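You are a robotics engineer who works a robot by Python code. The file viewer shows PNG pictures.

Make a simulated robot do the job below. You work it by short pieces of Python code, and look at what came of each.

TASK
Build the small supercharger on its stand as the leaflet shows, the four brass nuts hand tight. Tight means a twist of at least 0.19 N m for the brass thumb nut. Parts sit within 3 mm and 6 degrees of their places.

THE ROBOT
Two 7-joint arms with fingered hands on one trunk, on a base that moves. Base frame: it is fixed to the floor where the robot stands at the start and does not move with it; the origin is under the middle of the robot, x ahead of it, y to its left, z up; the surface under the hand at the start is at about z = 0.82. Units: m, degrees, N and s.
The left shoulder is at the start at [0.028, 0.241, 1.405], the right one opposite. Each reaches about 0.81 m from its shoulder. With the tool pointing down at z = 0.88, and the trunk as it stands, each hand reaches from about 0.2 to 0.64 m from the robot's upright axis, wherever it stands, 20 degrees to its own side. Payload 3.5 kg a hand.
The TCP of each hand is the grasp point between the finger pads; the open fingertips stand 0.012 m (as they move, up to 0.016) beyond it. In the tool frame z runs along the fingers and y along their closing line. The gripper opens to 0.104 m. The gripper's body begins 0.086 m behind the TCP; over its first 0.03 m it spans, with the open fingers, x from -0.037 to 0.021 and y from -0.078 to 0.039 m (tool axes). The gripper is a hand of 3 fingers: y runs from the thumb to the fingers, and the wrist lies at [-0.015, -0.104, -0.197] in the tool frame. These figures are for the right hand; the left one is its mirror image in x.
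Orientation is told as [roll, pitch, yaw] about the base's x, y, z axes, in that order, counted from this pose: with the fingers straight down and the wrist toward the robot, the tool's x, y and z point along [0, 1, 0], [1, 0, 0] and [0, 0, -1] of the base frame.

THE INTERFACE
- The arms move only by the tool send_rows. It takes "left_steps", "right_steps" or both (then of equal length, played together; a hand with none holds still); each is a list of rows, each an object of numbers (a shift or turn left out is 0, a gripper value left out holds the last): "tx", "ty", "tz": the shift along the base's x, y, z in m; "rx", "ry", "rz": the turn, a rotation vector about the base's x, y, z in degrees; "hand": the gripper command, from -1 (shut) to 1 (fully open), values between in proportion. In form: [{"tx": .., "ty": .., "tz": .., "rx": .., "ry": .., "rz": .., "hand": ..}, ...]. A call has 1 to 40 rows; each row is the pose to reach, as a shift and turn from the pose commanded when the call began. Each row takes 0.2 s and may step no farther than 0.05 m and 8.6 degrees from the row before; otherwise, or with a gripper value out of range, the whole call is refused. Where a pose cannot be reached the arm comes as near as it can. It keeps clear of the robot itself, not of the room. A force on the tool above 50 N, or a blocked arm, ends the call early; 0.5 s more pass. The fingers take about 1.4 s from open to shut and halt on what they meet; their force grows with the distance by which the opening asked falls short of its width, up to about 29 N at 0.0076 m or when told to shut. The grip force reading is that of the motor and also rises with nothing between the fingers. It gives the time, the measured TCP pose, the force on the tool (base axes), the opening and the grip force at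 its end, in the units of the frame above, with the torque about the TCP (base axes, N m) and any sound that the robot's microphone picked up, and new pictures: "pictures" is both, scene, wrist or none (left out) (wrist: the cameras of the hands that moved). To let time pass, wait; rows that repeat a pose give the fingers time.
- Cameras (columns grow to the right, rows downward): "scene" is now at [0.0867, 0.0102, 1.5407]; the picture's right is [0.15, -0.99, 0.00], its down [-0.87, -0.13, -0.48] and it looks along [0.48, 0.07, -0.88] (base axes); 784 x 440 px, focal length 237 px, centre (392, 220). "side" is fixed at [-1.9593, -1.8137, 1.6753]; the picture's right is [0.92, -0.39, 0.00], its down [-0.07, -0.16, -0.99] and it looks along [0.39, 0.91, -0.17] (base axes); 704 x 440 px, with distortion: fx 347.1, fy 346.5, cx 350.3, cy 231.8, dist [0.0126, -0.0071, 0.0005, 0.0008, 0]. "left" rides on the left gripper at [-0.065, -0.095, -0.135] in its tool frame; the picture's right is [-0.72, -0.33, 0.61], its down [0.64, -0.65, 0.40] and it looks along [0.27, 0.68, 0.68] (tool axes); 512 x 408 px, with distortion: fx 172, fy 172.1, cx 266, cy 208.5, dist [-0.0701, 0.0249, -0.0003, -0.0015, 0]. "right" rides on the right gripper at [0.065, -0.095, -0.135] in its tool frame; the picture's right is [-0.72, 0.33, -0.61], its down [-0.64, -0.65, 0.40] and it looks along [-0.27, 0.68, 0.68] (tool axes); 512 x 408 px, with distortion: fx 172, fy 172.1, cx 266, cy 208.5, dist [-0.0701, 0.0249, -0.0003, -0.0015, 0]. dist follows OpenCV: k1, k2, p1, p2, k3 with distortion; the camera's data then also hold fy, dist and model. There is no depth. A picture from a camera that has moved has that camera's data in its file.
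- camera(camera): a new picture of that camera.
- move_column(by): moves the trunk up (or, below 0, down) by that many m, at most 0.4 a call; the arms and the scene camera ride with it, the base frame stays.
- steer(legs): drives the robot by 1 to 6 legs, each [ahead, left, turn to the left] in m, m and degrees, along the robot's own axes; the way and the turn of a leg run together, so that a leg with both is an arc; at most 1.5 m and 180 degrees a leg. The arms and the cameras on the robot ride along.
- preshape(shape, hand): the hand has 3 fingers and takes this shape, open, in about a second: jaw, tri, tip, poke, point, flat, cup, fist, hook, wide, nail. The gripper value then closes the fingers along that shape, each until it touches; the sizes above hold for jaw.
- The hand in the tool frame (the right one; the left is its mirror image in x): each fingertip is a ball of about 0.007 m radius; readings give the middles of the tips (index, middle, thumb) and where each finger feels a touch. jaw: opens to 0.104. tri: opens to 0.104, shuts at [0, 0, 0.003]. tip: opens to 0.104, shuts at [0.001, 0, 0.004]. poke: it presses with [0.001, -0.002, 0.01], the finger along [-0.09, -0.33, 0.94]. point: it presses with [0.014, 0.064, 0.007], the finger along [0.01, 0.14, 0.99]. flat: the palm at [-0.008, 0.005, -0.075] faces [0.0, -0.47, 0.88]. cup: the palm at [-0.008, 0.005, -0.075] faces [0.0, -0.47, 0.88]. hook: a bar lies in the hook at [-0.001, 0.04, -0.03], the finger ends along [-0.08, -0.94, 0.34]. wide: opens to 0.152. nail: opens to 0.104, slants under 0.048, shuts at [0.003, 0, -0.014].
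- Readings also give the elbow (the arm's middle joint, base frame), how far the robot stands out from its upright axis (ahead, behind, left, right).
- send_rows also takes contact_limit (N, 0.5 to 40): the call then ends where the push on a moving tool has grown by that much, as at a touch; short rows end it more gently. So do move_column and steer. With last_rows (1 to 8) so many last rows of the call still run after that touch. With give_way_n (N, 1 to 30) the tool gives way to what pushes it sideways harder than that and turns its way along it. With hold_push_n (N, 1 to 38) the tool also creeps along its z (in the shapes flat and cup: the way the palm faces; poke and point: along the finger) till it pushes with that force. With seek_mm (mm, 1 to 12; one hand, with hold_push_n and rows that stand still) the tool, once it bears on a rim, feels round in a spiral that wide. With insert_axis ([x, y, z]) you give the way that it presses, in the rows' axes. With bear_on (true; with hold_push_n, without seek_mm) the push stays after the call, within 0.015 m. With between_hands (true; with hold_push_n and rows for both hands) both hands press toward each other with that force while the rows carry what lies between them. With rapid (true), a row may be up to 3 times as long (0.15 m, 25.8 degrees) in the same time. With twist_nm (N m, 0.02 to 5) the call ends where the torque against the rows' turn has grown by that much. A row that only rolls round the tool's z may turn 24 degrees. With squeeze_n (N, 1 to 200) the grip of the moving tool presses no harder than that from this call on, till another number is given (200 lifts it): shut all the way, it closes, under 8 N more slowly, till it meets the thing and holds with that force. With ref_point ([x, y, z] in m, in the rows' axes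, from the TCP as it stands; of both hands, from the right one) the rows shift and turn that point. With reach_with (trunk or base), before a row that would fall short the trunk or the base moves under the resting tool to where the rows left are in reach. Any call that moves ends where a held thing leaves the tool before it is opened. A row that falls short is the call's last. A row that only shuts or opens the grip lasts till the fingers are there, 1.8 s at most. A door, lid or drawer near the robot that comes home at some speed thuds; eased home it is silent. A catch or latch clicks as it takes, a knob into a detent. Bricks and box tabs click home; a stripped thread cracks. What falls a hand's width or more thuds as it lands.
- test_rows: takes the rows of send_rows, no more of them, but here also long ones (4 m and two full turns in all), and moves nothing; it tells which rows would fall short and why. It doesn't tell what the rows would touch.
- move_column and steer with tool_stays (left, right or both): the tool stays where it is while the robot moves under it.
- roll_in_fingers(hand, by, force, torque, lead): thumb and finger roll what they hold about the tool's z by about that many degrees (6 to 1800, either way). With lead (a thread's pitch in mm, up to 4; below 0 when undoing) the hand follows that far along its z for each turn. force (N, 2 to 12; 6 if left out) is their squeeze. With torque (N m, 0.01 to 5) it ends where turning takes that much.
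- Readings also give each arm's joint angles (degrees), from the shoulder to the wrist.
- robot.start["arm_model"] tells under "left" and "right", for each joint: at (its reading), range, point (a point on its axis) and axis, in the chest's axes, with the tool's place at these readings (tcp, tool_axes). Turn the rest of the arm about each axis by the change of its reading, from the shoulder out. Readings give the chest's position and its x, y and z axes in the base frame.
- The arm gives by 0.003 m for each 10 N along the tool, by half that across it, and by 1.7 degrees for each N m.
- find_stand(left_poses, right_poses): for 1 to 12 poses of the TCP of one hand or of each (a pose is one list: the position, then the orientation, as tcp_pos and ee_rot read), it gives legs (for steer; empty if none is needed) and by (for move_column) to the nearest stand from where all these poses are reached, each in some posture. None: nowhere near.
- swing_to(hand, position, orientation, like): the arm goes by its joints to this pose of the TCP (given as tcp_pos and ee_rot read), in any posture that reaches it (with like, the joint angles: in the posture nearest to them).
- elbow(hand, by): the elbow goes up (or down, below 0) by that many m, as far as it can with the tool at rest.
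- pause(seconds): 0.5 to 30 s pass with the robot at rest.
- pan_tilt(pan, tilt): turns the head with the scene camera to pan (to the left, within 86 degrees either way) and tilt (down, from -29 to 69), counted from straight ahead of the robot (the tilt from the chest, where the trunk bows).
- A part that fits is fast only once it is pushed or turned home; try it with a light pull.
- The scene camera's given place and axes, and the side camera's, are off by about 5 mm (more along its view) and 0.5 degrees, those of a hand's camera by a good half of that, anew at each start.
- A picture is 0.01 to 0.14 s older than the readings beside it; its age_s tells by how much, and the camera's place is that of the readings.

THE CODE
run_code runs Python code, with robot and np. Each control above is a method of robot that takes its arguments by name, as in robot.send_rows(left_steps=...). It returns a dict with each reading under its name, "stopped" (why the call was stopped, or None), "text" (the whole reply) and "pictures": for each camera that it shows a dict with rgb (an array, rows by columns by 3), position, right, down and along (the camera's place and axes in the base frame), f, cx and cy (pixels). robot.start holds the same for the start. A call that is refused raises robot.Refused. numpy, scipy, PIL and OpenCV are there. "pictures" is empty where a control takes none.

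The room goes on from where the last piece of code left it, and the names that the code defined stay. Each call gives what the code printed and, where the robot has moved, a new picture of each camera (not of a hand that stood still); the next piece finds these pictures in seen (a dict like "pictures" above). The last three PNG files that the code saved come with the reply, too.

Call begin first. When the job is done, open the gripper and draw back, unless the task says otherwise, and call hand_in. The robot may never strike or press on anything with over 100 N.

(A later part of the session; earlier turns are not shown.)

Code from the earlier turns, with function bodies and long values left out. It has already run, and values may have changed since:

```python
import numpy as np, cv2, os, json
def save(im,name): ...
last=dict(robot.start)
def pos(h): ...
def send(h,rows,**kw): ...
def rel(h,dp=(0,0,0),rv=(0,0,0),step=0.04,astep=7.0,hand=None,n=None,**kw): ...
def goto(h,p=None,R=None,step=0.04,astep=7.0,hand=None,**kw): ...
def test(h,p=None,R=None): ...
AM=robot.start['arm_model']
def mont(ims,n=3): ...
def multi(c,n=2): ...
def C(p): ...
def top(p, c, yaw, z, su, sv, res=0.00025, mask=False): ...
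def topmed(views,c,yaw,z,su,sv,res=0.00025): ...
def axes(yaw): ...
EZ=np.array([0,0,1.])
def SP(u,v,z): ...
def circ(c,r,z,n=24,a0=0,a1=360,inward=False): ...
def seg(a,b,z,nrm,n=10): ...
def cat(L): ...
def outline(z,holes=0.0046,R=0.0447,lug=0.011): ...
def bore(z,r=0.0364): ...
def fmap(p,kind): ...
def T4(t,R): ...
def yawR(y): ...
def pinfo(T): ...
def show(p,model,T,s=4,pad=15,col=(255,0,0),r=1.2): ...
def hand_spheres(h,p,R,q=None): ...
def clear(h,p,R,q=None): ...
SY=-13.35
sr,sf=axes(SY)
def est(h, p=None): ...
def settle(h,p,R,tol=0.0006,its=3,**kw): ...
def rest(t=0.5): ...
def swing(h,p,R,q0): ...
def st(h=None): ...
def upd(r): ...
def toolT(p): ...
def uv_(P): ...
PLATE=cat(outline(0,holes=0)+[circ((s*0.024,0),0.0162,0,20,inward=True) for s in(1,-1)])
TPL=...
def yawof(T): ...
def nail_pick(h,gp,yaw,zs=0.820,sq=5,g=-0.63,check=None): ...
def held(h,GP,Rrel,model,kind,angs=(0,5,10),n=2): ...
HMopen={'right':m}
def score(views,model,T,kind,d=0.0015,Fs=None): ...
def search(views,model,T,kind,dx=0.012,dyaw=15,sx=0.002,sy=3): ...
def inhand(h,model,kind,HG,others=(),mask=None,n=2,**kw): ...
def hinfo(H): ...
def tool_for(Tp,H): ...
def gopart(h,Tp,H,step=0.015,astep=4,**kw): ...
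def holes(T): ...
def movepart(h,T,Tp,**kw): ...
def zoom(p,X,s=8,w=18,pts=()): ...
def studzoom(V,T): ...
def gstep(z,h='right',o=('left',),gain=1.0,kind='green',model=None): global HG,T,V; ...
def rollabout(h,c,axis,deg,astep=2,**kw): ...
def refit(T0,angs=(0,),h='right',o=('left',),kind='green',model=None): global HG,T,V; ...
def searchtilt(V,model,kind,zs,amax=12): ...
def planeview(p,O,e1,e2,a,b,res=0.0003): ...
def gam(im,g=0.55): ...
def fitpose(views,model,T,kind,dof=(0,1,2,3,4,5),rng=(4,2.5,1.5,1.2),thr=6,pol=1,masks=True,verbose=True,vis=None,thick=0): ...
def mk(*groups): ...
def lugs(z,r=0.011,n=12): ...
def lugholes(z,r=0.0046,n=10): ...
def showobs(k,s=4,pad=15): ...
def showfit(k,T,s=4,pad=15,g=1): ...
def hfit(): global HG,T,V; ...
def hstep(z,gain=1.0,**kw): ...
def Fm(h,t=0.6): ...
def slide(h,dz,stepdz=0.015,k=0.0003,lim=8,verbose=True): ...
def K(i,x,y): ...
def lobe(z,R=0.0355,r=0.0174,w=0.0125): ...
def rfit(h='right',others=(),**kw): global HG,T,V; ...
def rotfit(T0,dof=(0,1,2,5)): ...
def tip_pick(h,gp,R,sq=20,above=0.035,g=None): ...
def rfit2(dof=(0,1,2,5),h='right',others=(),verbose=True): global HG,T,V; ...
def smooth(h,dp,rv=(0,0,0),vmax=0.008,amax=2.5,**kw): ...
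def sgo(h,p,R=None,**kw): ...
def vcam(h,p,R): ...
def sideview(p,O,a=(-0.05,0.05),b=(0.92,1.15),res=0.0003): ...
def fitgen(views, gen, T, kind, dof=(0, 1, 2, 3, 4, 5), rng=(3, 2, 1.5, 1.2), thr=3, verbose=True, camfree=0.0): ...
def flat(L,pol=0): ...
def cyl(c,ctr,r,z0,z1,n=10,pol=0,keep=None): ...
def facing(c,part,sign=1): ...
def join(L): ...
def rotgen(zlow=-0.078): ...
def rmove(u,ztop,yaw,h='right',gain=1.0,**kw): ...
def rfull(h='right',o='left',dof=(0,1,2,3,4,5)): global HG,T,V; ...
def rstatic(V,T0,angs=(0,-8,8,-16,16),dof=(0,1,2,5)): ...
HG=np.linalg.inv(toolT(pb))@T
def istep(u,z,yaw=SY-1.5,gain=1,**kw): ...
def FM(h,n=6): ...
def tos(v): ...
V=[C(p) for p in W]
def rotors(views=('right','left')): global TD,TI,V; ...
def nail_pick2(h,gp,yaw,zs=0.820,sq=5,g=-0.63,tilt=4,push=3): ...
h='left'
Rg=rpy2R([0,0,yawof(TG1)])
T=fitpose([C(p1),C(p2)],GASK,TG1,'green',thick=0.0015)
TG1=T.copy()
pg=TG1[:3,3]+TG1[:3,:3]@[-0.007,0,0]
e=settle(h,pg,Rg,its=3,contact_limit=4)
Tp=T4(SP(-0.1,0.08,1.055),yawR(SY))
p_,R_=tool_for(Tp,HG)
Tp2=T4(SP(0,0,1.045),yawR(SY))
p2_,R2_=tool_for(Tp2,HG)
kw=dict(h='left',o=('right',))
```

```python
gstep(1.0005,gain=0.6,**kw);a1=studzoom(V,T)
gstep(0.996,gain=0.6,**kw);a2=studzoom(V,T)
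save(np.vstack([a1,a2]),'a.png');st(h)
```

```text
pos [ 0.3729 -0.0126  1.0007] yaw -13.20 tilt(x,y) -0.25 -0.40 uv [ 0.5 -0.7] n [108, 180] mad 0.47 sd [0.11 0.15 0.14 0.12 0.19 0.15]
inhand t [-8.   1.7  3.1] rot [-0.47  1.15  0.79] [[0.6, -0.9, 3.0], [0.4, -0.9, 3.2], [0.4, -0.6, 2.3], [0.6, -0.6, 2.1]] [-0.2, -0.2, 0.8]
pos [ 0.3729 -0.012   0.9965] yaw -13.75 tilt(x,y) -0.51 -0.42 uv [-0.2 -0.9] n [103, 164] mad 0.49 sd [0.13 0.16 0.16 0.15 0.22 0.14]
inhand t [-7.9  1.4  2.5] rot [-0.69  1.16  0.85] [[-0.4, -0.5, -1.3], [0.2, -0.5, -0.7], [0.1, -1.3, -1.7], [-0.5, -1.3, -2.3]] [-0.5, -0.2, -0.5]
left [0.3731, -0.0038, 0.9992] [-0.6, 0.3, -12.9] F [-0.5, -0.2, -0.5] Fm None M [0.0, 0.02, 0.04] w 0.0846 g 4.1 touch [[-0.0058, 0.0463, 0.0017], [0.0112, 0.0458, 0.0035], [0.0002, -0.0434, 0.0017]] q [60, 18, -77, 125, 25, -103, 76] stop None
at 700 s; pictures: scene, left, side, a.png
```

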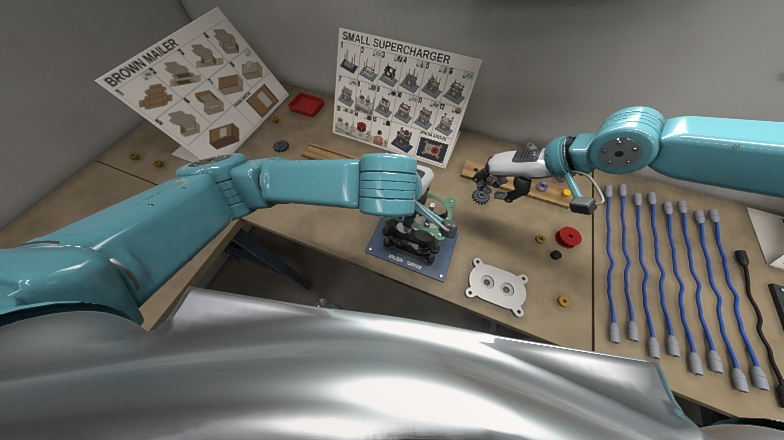

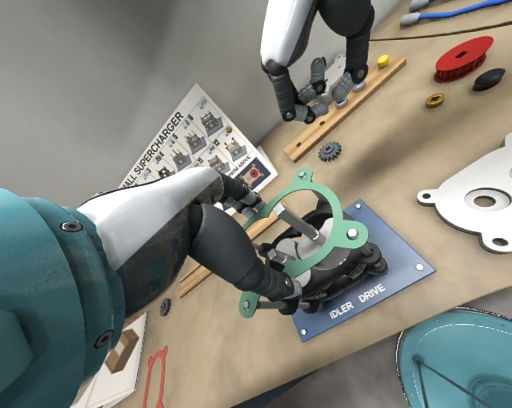

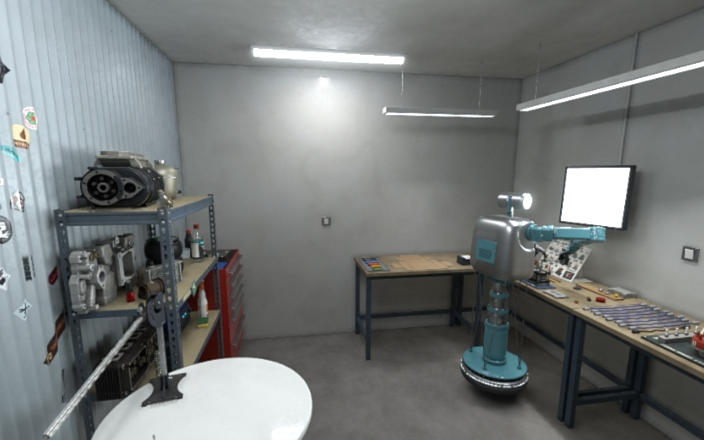

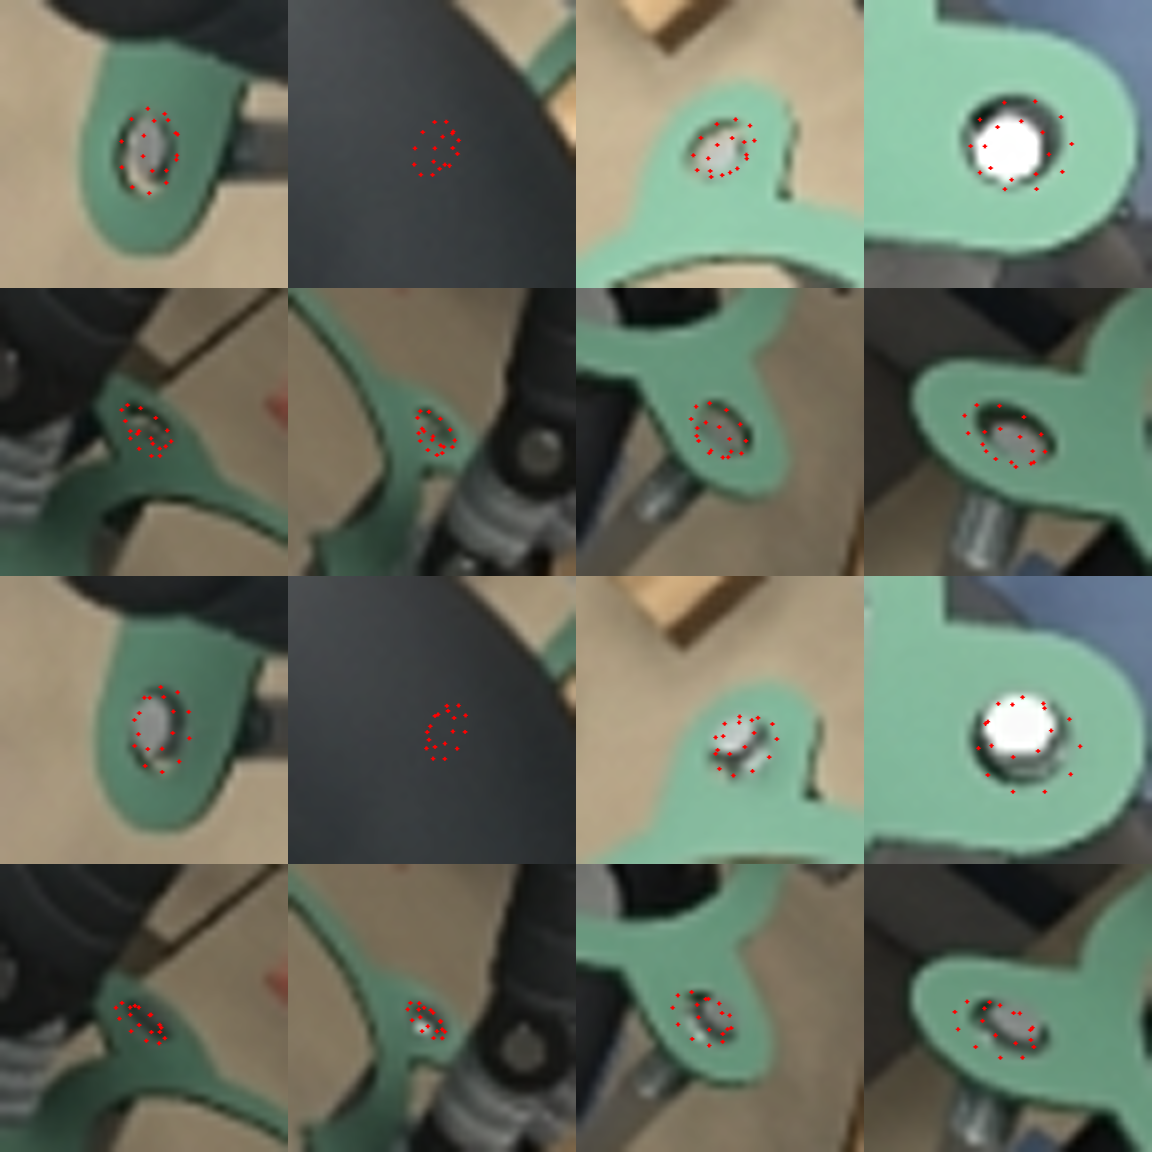

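```python
for z in (0.990,0.982,0.972,0.960,0.948):
    gstep(z,gain=0.6,**kw)
    if np.degrees(np.arccos(T[2,2]))>4 or last['stopped']: break
save(mont([showfit(0,T),showfit(1,T)],2),'a.png');st(h)
```

```text
pos [ 0.3735 -0.0125  0.9898] yaw -13.66 tilt(x,y) -0.06 -0.33 uv [ 0.2 -0.2] n [96, 167] mad 0.54 sd [0.15 0.15 0.19 0.17 0.27 0.18]
inhand t [-8.2  1.3  3. ] rot [-0.54  1.72  1.22] [[-0.0, 0.1, -7.8], [0.4, 0.1, -7.9], [0.4, -0.5, -8.5], [-0.0, -0.5, -8.5]] [0.4, 0.8, -1.0]
pos [ 0.3742 -0.0117  0.9808] yaw -13.71 tilt(x,y) 0.33 0.82 uv [-0.8  0.3] n [76, 156] mad 0.50 sd [0.15 0.15 0.2  0.17 0.27 0.14]
inhand t [-7.2  1.5  2.2] rot [-0.73  1.17  1.57] [[-1.0, 0.7, -18.0], [-0.5, 0.7, -18.2], [-0.5, -0.0, -16.4], [-1.0, -0.0, -16.2]] [-0.6, -0.6, 0.1]
pos [ 0.3729 -0.0127  0.9719] yaw -13.88 tilt(x,y) -2.25 -4.97 uv [ 0.5 -0.7] n [69, 151] mad 0.53 sd [0.15 0.18 0.24 0.24 0.4  0.2 ]
inhand t [-7.4  1.7  1.9] rot [-1.98  6.25  2.18] [[0.4, -0.3, -21.4], [1.1, -0.3, -19.9], [0.6, -1.2, -30.8], [-0.2, -1.1, -32.3]] [1.3, 0.8, -0.2]
left [0.3735, -0.0051, 0.9749] [-0.9, 0.9, -11.6] F [1.3, 0.8, -0.2] Fm None M [0.0, -0.01, -0.05] w 0.0845 g 4.1 touch [[-0.0052, 0.0459, 0.0017], [0.0115, 0.0464, 0.0008], [-0.0004, -0.0428, 0.0021]] q [57, 18, -79, 123, 22, -100, 77] stop None
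at 703 s; pictures: scene, left, side, a.png
```

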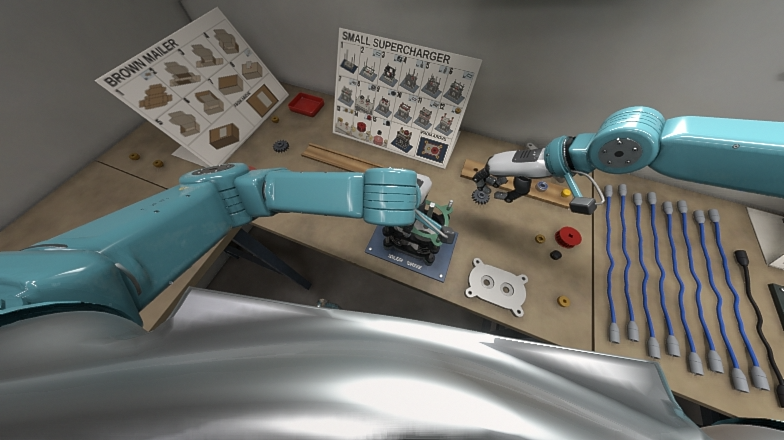

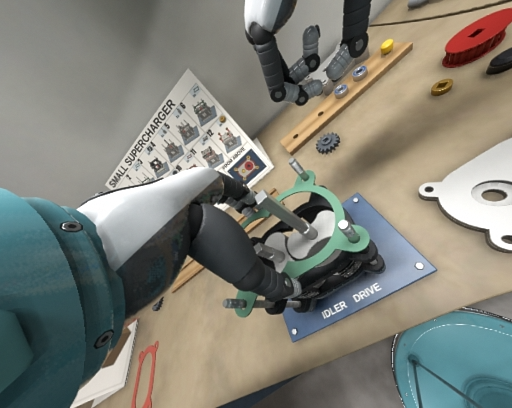

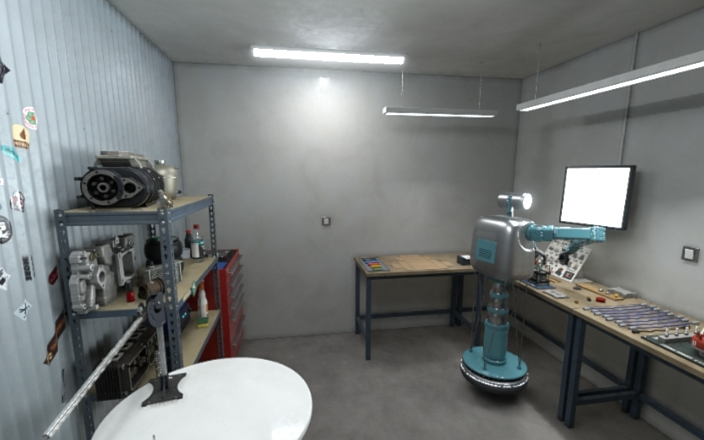

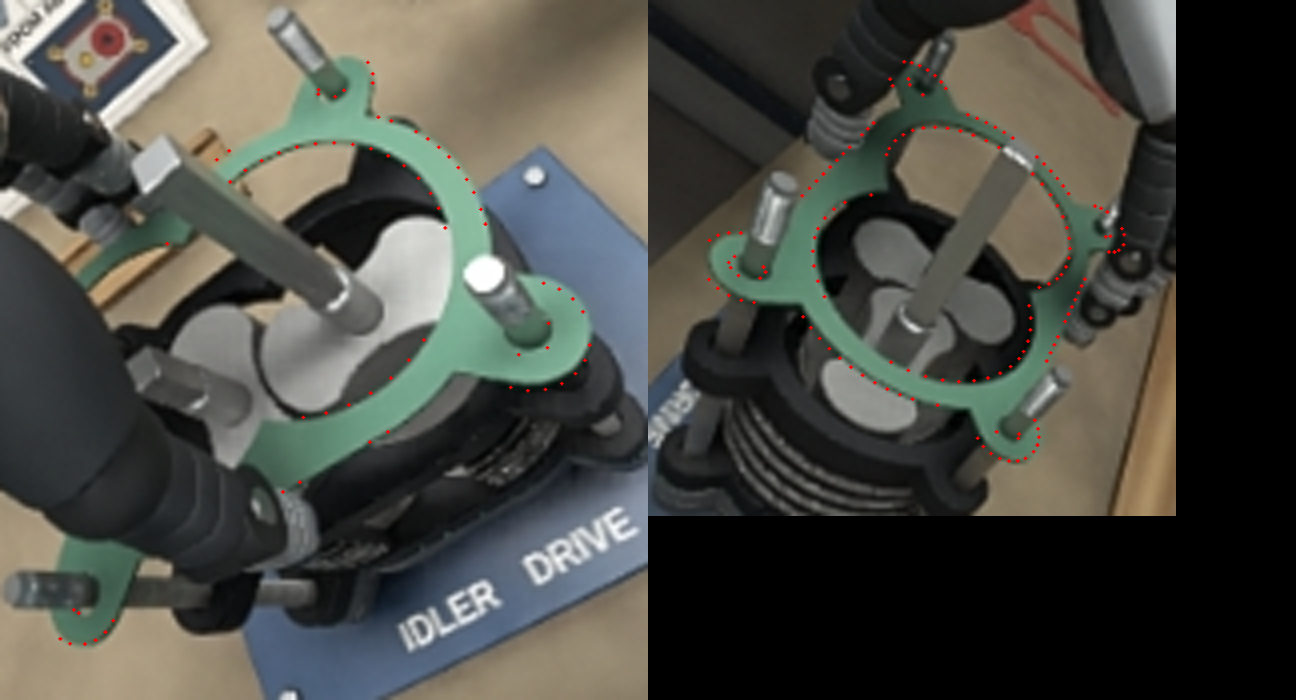

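```python
F,M=FM(h,3);print(F,M)
rel(h,-0.0011*sr+0.0006*sf+[0,0,-0.001],step=0.001)
refit(T,angs=(0,5,-5),h='left',o=('right',));print(holes(T))
F,M=FM(h,3);print(F,M)
save(mont([showfit(0,T),showfit(1,T)],2),'a.png');st(h)
```

```text
[ 0.3033 -0.0167  0.0633] [-0.01   -0.0167 -0.06  ]
pos [ 0.3735 -0.0132  0.9712] yaw -13.24 tilt(x,y) -1.06 -5.56 [ 0.9 -0. ] inhand t [-8.1  0.9  1.9] rot [-0.61  6.59  1.5 ] F [0.7, 0.1, 0.5]
[[1.2, -0.1, -20.9], [1.1, -0.1, -21.2], [0.5, 0.0, -32.7], [0.7, 0.0, -32.3]]
[ 0.5933 -0.0833  0.2233] [-0.0167  0.0067 -0.0733]
left [0.3743, -0.0043, 0.9728] [-0.9, 0.9, -11.6] F [1.0, 0.0, 0.4] Fm [0.41, -0.13, 0.25] M [-0.01, 0.04, -0.08] w 0.0861 g 3.5 touch [[-0.0059, 0.0463, 0.0017], [0.0114, 0.046, 0.0005], [0.0, -0.043, 0.0023]] q [57, 18, -79, 123, 22, -100, 77] stop None
at 706 s; pictures: scene, side, a.png
```

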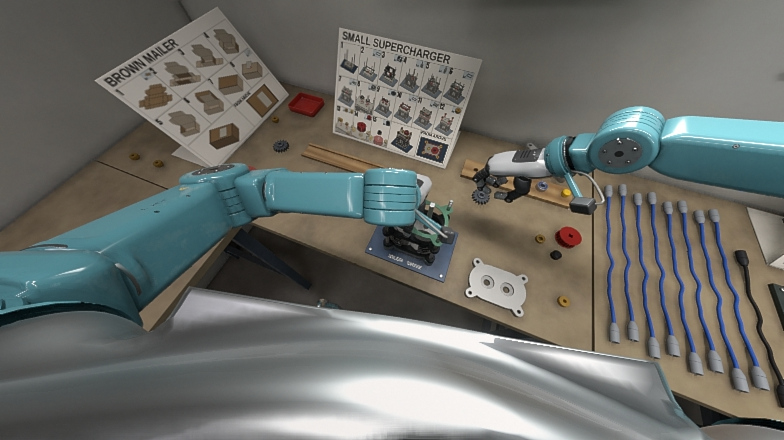

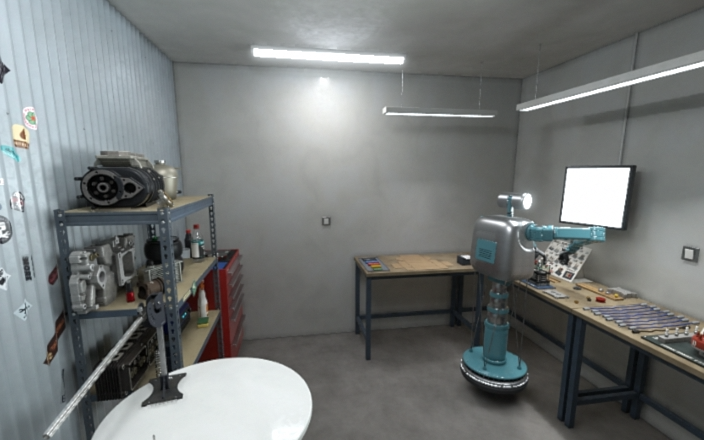

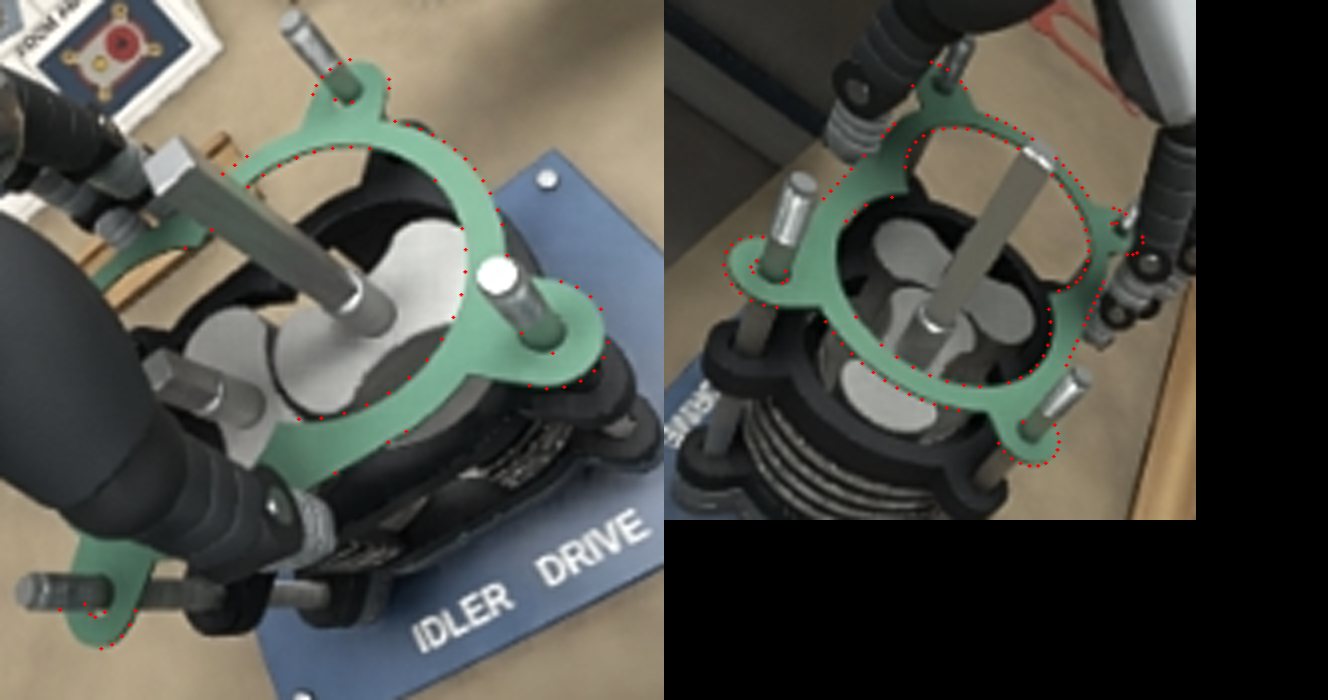

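```python
rel(h,[0.0005,0,0],[0,0,-1.6],astep=0.8);F,M=FM(h,3);print(F,M)
refit(T,angs=(0,5,-5),h='left',o=('right',));print(holes(T))
def tiltfix(T,gain=1):
    ax=np.cross(T[:3,2],EZ);return np.degrees(ax)*gain
rv=tiltfix(T,0.9);print(rv)
rel(h,[0,0,-0.005],rv,astep=1.5,step=0.002)
refit(T4(T[:3,3]+[0,0,-0.005],yawR(SY)),angs=(0,5,-5),h='left',o=('right',));print(holes(T));F,M=FM(h,3);print(F,M)
save(mont([showfit(0,T),showfit(1,T)],2),'a.png');st(h)
```

```text
[-0.1767 -0.4167  0.0267] [-0.0033 -0.0033  0.0333]
pos [ 0.3742 -0.0129  0.9704] yaw -14.30 tilt(x,y) -1.72 -5.50 [0.4 0.6] inhand t [-8.7  1.   3.1] rot [-1.06  6.72  0.84] F [-0.4, -1.1, 0.6]
[[-0.0, 1.6, -22.0], [1.4, 1.6, -21.5], [0.8, -0.3, -33.2], [-0.6, -0.3, -33.6]]
[-4.9519  1.5444  0.    ]
pos [ 0.3737 -0.0126  0.9666] yaw -14.22 tilt(x,y) -1.19 -4.00 [0.3 0. ] inhand t [-7.5  1.2  2.8] rot [-1.16 10.11  0.82] F [-0.1, 0.3, -0.7]
[[-0.2, 0.9, -27.3], [1.1, 0.9, -27.0], [0.7, -0.9, -35.5], [-0.5, -0.8, -35.7]]
[ 0.05   -0.0767  0.07  ] [0.0233 0.     0.0433]
left [0.3736, -0.0048, 0.9691] [-5.9, 1.0, -13.4] F [-0.7, -0.4, -0.7] Fm [-0.01, -0.04, 0.3] M [0.03, 0.01, 0.07] w 0.0831 g 3.4 touch [[-0.0071, 0.0463, 0.0019], [0.0097, 0.0461, 0.0003], [0.0003, -0.0422, 0.0027]] q [56, 22, -78, 124, 24, -93, 77] stop None
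at 711 s; pictures: scene, left, side, a.png
```

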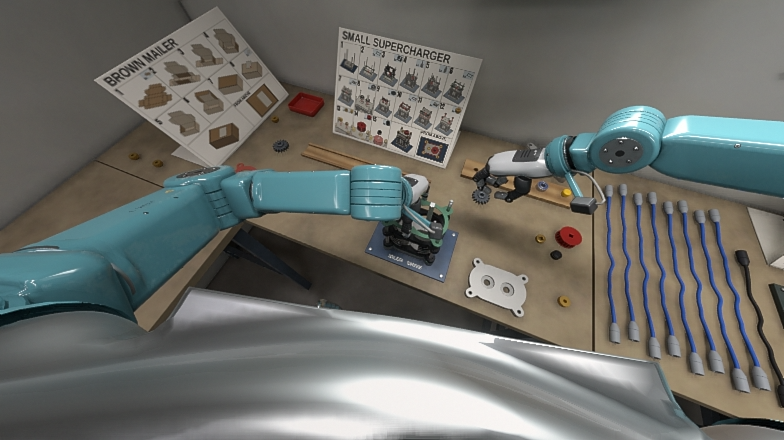

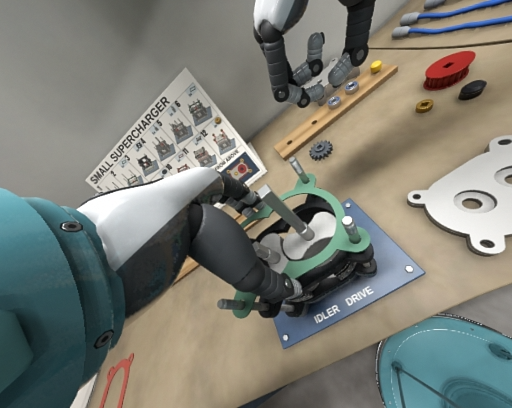

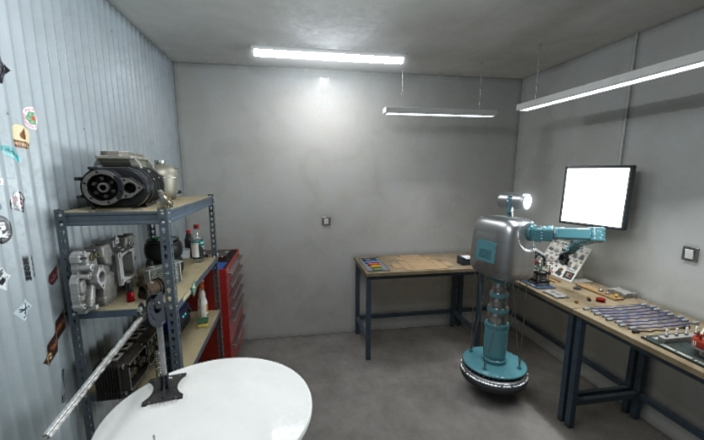

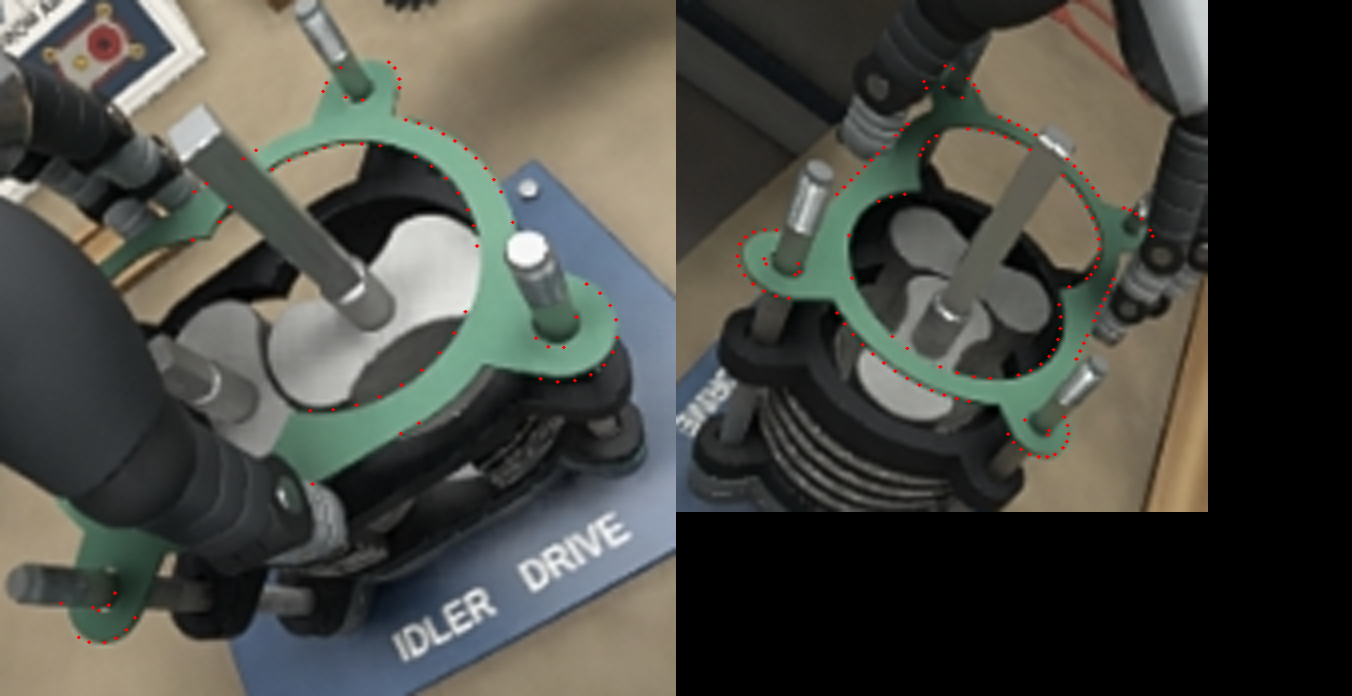

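```python
rel(h,[0,0,0],[0,0,0.7])
for i in range(3):
    rel(h,[0,0,-0.007],step=0.0025,contact_limit=3)
    refit(T4(T[:3,3]+[0,0,-0.007],T[:3,:3]),angs=(0,4,-4),h='left',o=('right',));print(holes(T),last['left_moment'])
    if np.degrees(np.arccos(T[2,2]))>7 or last['stopped']: break
send(h,[{'hand':1}]);rest(0.5)
refit(T4(SP(0,0,0.932),yawR(SY)),angs=(0,4,-4),h='left',o=('right',));print(holes(T))
save(mont([showfit(0,T),showfit(1,T)],2),'a.png');st(h)
```

```text
pos [ 0.3735 -0.0134  0.9591] yaw -14.16 tilt(x,y) -2.84 -7.27 [1.1 0. ] inhand t [-7.9  1.6  3.2] rot [-1.8  14.21  1.22] F [-0.6, -1.0, -0.9]
[[1.0, 0.7, -31.8], [2.2, 0.7, -30.4], [1.1, -0.7, -46.0], [-0.1, -0.6, -47.5]] [0.0, -0.01, 0.02]
pos [ 0.3737 -0.0127  0.9298] yaw -14.11 tilt(x,y) -0.21 -0.57 [0.3 0. ] inhand t [-3.6  2.  32.6] rot [-0.85  7.05  1.23] F [-0.2, 0.3, 0.5]
[[-0.2, 0.8, -67.6], [0.9, 0.8, -67.6], [0.9, -0.7, -68.8], [-0.2, -0.7, -68.9]]
left [0.3739, -0.0046, 0.9625] [-6.5, 0.9, -12.9] F [-0.2, 0.3, 0.5] Fm [-0.21, 0.15, -0.01] M [0.01, -0.03, -0.01] w 0.0973 g 0.1 touch None q [55, 22, -78, 124, 22, -92, 77] stop None
at 721 s; pictures: scene, left, side, a.png
```

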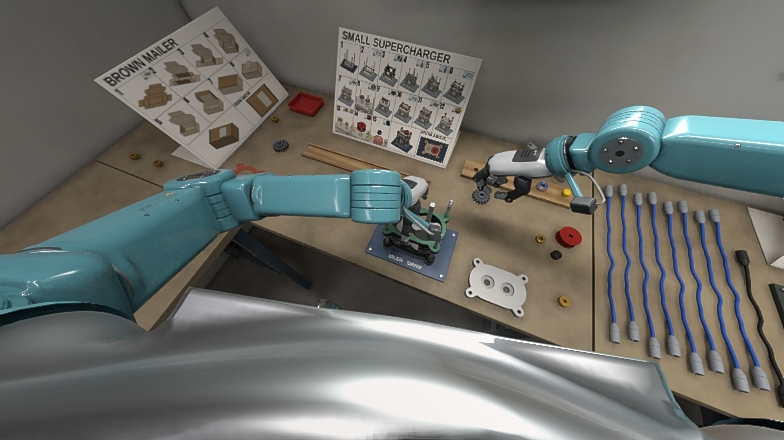

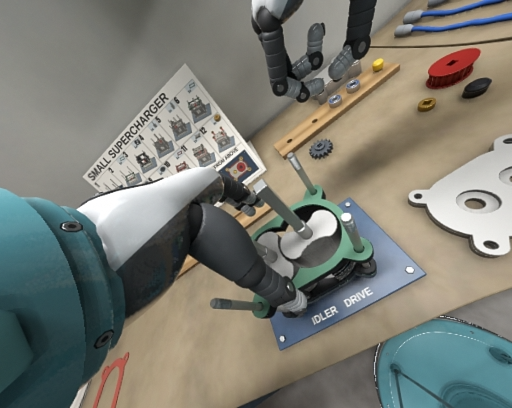

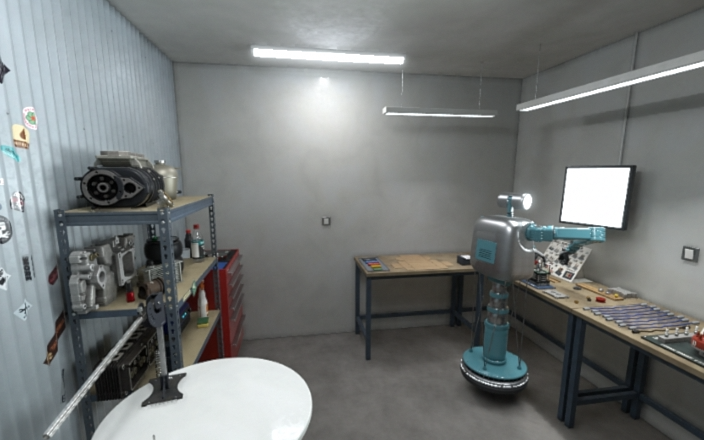

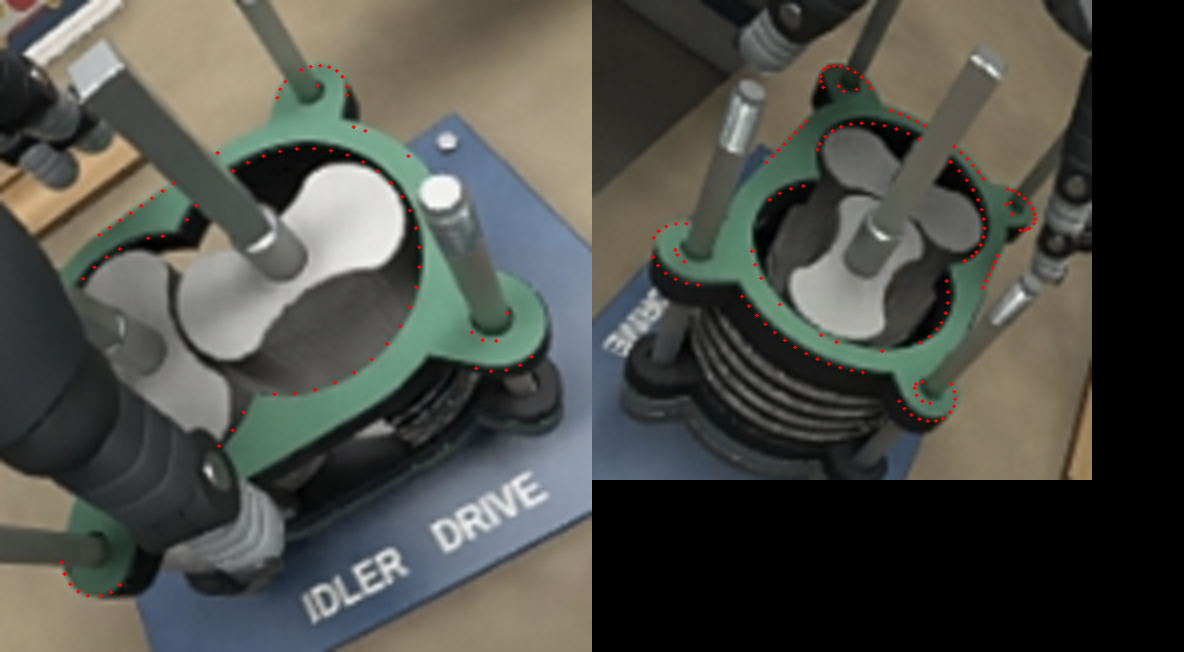

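```python
rel(h,[0,0.004,0.03],step=0.01,contact_limit=4)
goto(h,SP(-0.015,0,1.055),[0,0,SY],step=0.015)
goto(h,[0.46,0.19,1.05],[0,0,-65],step=0.03);send(h,[{'hand':-0.85}]);goto(h,[0.46,0.19,1.0],[0,0,-65],step=0.03)
h='right'
goto(h,SP(0.23,0.0,0.98),[0,0,25],step=0.03)
upd(robot.preshape(shape='jaw',hand='right'))
print(test(h,np.r_[TPL[:2,3],0.833],[0,0,SY])[:500])
goto(h,np.r_[TPL[:2,3],0.90],[0,0,SY],step=0.03);st();print(last['right_elbow'],last['chest position'])
p1=multi('right',3);p1['mask']=HMopen['right'];p2=multi('left',2)
print(pinfo(TPL),[x.shape for x in PLATE],np.unique(PLATE[0][:,2].round(4)),np.unique(PLATE[2]),np.unique(PLATE[3]))
T=fitpose([C(p1)],PLATE,TPL,'gray',dof=(0,1,5))
save(showfit(0,T),'a.png')
```

```text
>> right hand out of reach, approached as far as the arm can: row 6 (row 6: joint 4 at its end (1 is at the shoulder); short by 0.02 m and 6.0 degrees)
goto err [-0.0152 -0.0112 -0.0019] [-0.1 -0.2 -5.7]
right hand would fall short: row 1, 2, 3 (row 1: joint 4 at its end (1 is at the shoulder); short by 0.011 m and 3.0 degrees; another posture of the arm reaches the last pose; with reach_with the robot looks for a place from which the rows are in reach)
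right fingertips at the last pose, as now bent (base frame): [[0.337, -0.252, 0.83], [0.335, -0.269, 0.829], [0.224, -0.231, 0.831]]
>> right hand out of reach, approached as far as the arm can: row 1 (row 1: joint 4 at its end (1 is at the shoulder); short by 0.013 m and 5.0 degrees)
goto err [-0.0575 -0.0186 -0.0812] [ -0.1  -0.4 -42.9]
left [0.4588, 0.1905, 0.9995] [-0.1, 0.2, -65.1] F [-0.6, -0.5, 0.3] Fm None M [-0.01, 0.0, -0.01] w 0.0079 g 0.0 touch None q [62, 55, -64, 107, 86, -60, -22] stop None
right [0.3369, -0.226, 0.9812] [0.2, 0.4, 29.6] F [-0.1, -0.4, 0.8] Fm None M [-0.01, 0.02, 0.0] w 0.0995 g 0.1 touch None q [94, 78, -116, 144, 37, -49, 54] stop None
[0.1351, -0.5313, 1.262] [0.0277, -0.001, 1.2793]
Traceback (most recent call last):
  File "code114", line 10, in <module>
    print(pinfo(TPL),[x.shape for x in PLATE],np.unique(PLATE[0][:,2].round(4)),np.unique(PLATE[2]),np.unique(PLATE[3]))
                                                                                          ~~~~~^^^
IndexError: tuple index out of range
at 736 s; pictures: scene, right, left, side
```

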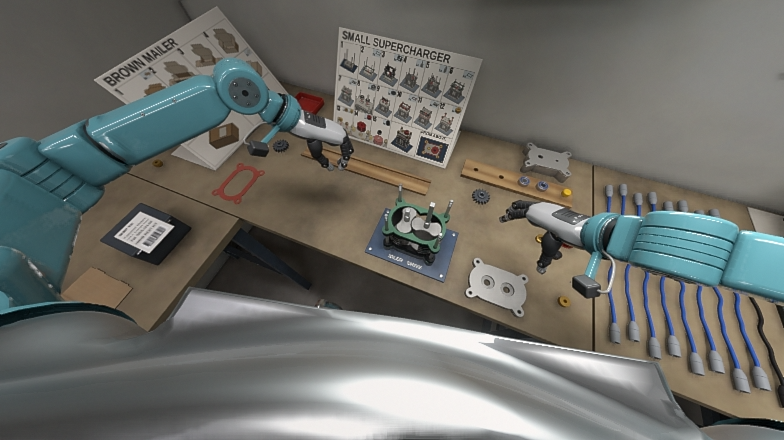

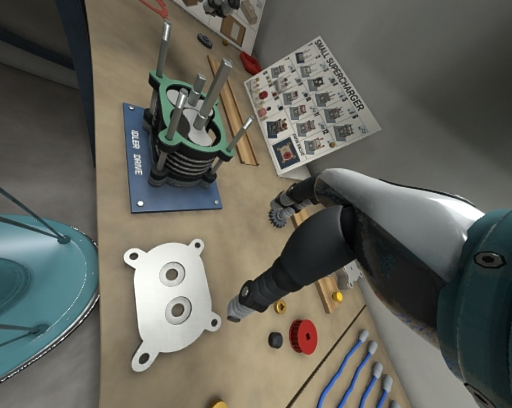

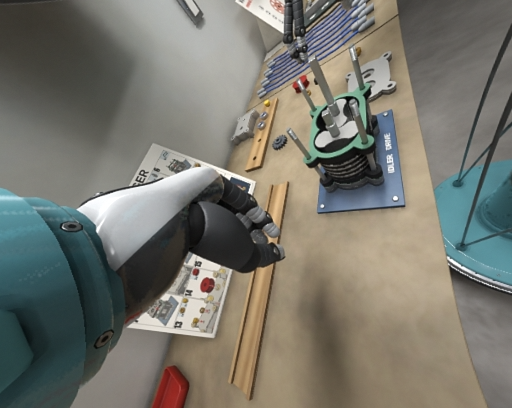

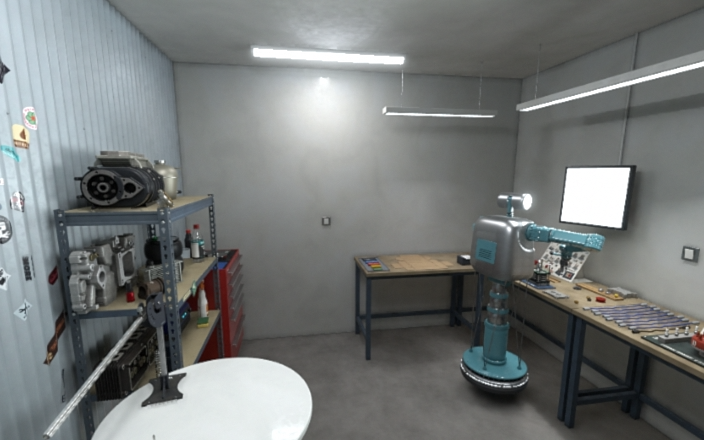

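```python
r=upd(robot.move_column(by=0.13,tool_stays='both'));st();print(last['chest position'])
print(test(h,np.r_[TPL[:2,3],0.833],[0,0,SY])[:300])
goto(h,np.r_[TPL[:2,3],0.89],[0,0,SY],step=0.03);st();print(last['right_elbow'],last['chest position'])
p2=multi('right',3);p2['mask']=HMopen['right']
print(pinfo(TPL),[x.shape for x in PLATE],np.unique(PLATE[0][:,2].round(4)))
T=fitpose([C(p1),C(p2)],PLATE,TPL,'gray',dof=(0,1,2,5))
save(mont([showfit(0,T),showfit(1,T)],2),'a.png')
save(mont([top(C(p),T[:3,3],SY,0.834,0.08,0.06,0.0002) for p in (p1,p2)],2),'b.png')
```

```text
left [0.4583, 0.1897, 1.0004] [-0.1, 0.2, -65.1] F [-0.5, -0.3, -0.4] Fm None M [0.04, -0.01, -0.04] w 0.0079 g 0.0 touch None q [50, 47, -71, 88, 84, -46, -36] stop None
right [0.3366, -0.2265, 0.9795] [0.2, 0.4, 29.8] F [-0.3, -0.2, -0.1] Fm None M [0.0, -0.03, 0.02] w 0.0991 g 0.1 touch None q [71, 64, -120, 123, 8, -37, 74] stop None
[0.0079, 0.0001, 1.4087]
every row is in reach
right fingertips at the last pose, as now bent (base frame): [[0.338, -0.252, 0.831], [0.334, -0.269, 0.83], [0.222, -0.23, 0.831]]
left [0.458, 0.1902, 0.9995] [-0.1, 0.2, -65.1] F [-0.5, -0.7, 0.5] Fm None M [-0.01, -0.03, 0.0] w 0.0079 g 0.0 touch None q [50, 47, -71, 88, 84, -46, -36] stop None
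right [0.2773, -0.2441, 0.8883] [-0.1, -0.2, -13.5] F [0.6, 0.4, -0.5] Fm None M [-0.02, -0.02, 0.01] w 0.0991 g 0.0 touch None q [40, 52, -109, 116, -11, -73, 117] stop None
[0.1525, -0.4635, 1.2446] [0.0083, 0.0003, 1.4114]
pos [ 0.2794 -0.2446  0.8339] yaw -13.45 tilt(x,y) 0.00 0.00 [(140, 3), (140, 3)] [0.]
pos [ 0.2807 -0.2449  0.8291] yaw -13.91 tilt(x,y) 0.00 0.00 uv [247.7 -36.8] n [30, 28] mad 0.20 sd [0.14 0.19 0.34 0.18]
at 740 s; pictures: scene, right, side, a.png, b.png
```

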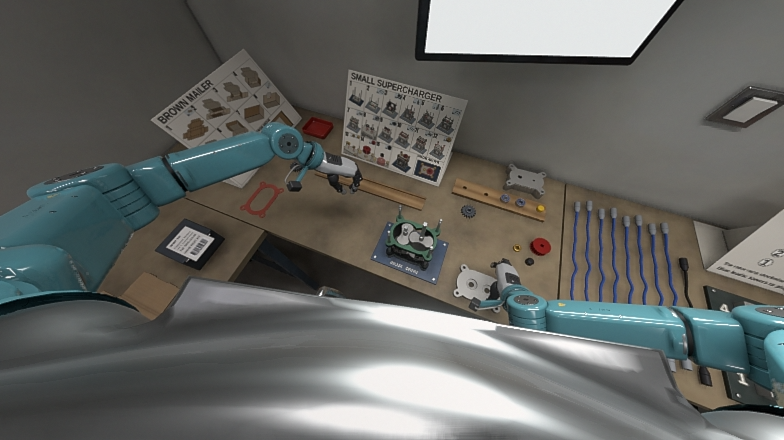

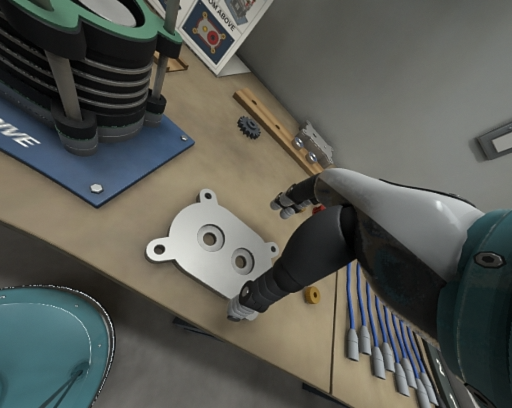

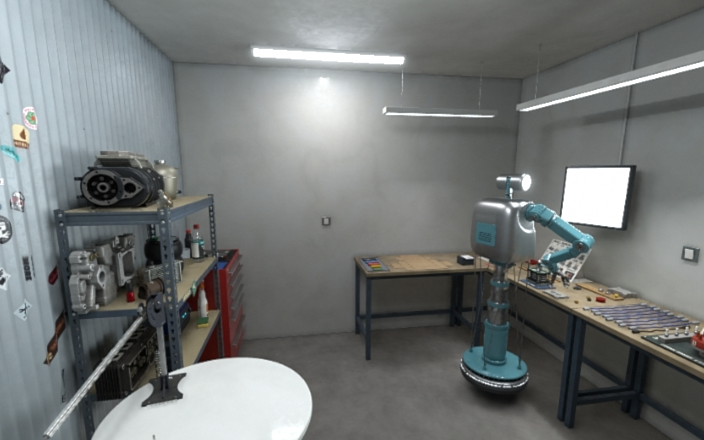

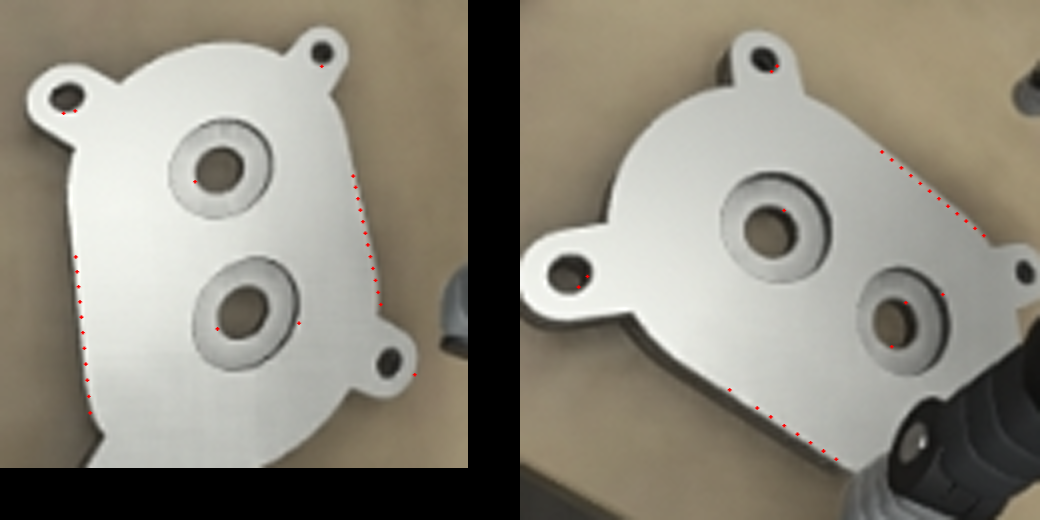

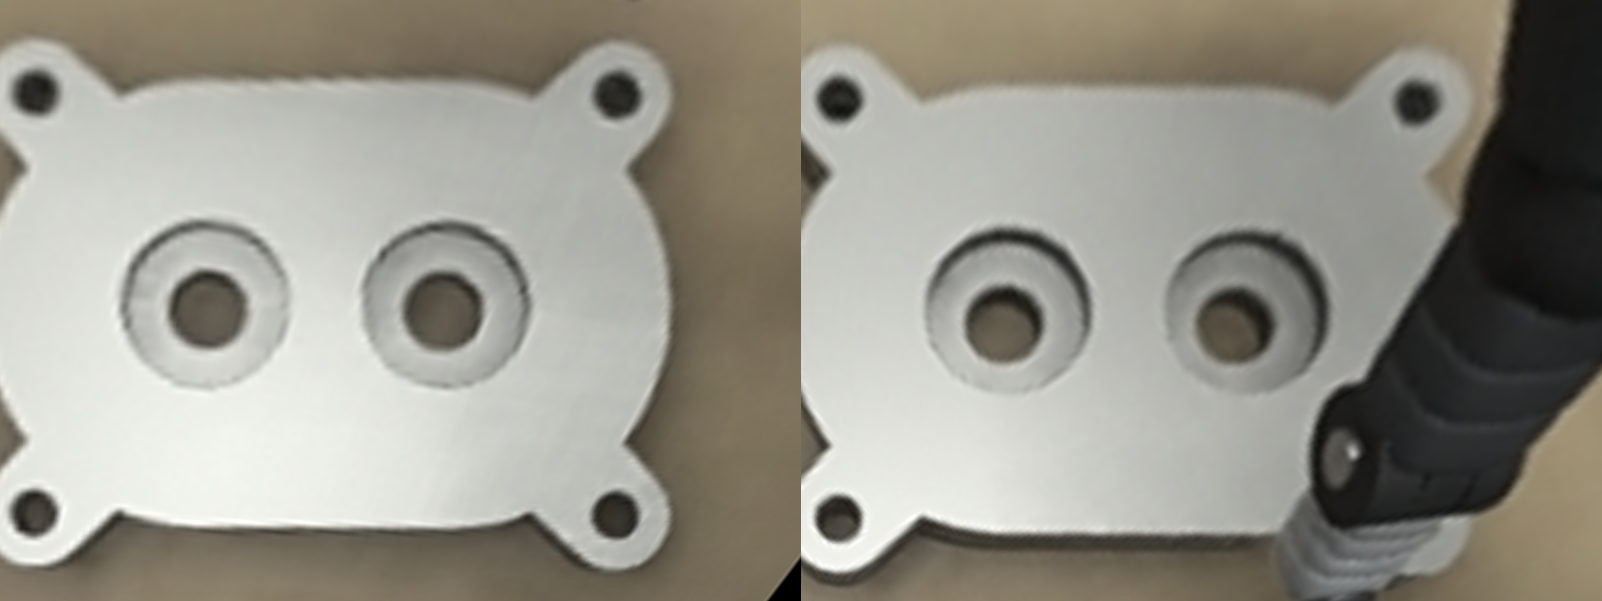

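```python
T0=T4(np.r_[T[:2,3],0.834]-0.0148*sr-0.001*sf,yawR(SY))
PL2=mk((outline(0),0,1),([circ((s*0.024,0),0.0167,0,20,inward=True) for s in(1,-1)],0,0))
PL3=mk((outline(0),0,1))
T=fitpose([C(p1),C(p2)],PL3,T0,'gray',dof=(0,1,2,5));TPL=T.copy()
for p in (p1,p2): fitpose([C(p)],PL3,T,'gray',dof=(0,1,5))
T=fitpose([C(p1),C(p2)],PL3,T0,'gray',dof=(0,1,2,5))
save(mont([showfit(0,T),showfit(1,T)],2),'a.png')
```

```text
pos [ 0.2835 -0.2305  0.8319] yaw -13.41 tilt(x,y) 0.00 0.00 uv [233.1 -37.4] n [140, 97] mad 0.37 sd [0.13 0.1  0.38 0.09]
pos [ 0.2838 -0.2304  0.8319] yaw -13.59 tilt(x,y) 0.00 0.00 uv [232.9 -37.2] n [140] mad 0.37 sd [0.09 0.12 0.12]
pos [ 0.2828 -0.2306  0.8319] yaw -13.73 tilt(x,y) 0.00 0.00 uv [233.4 -38.1] n [103] mad 0.30 sd [0.1  0.09 0.1 ]
pos [ 0.2835 -0.2305  0.8319] yaw -13.41 tilt(x,y) 0.00 0.00 uv [233.1 -37.4] n [140, 97] mad 0.37 sd [0.13 0.1  0.38 0.09]
at 740 s; pictures: a.png
```

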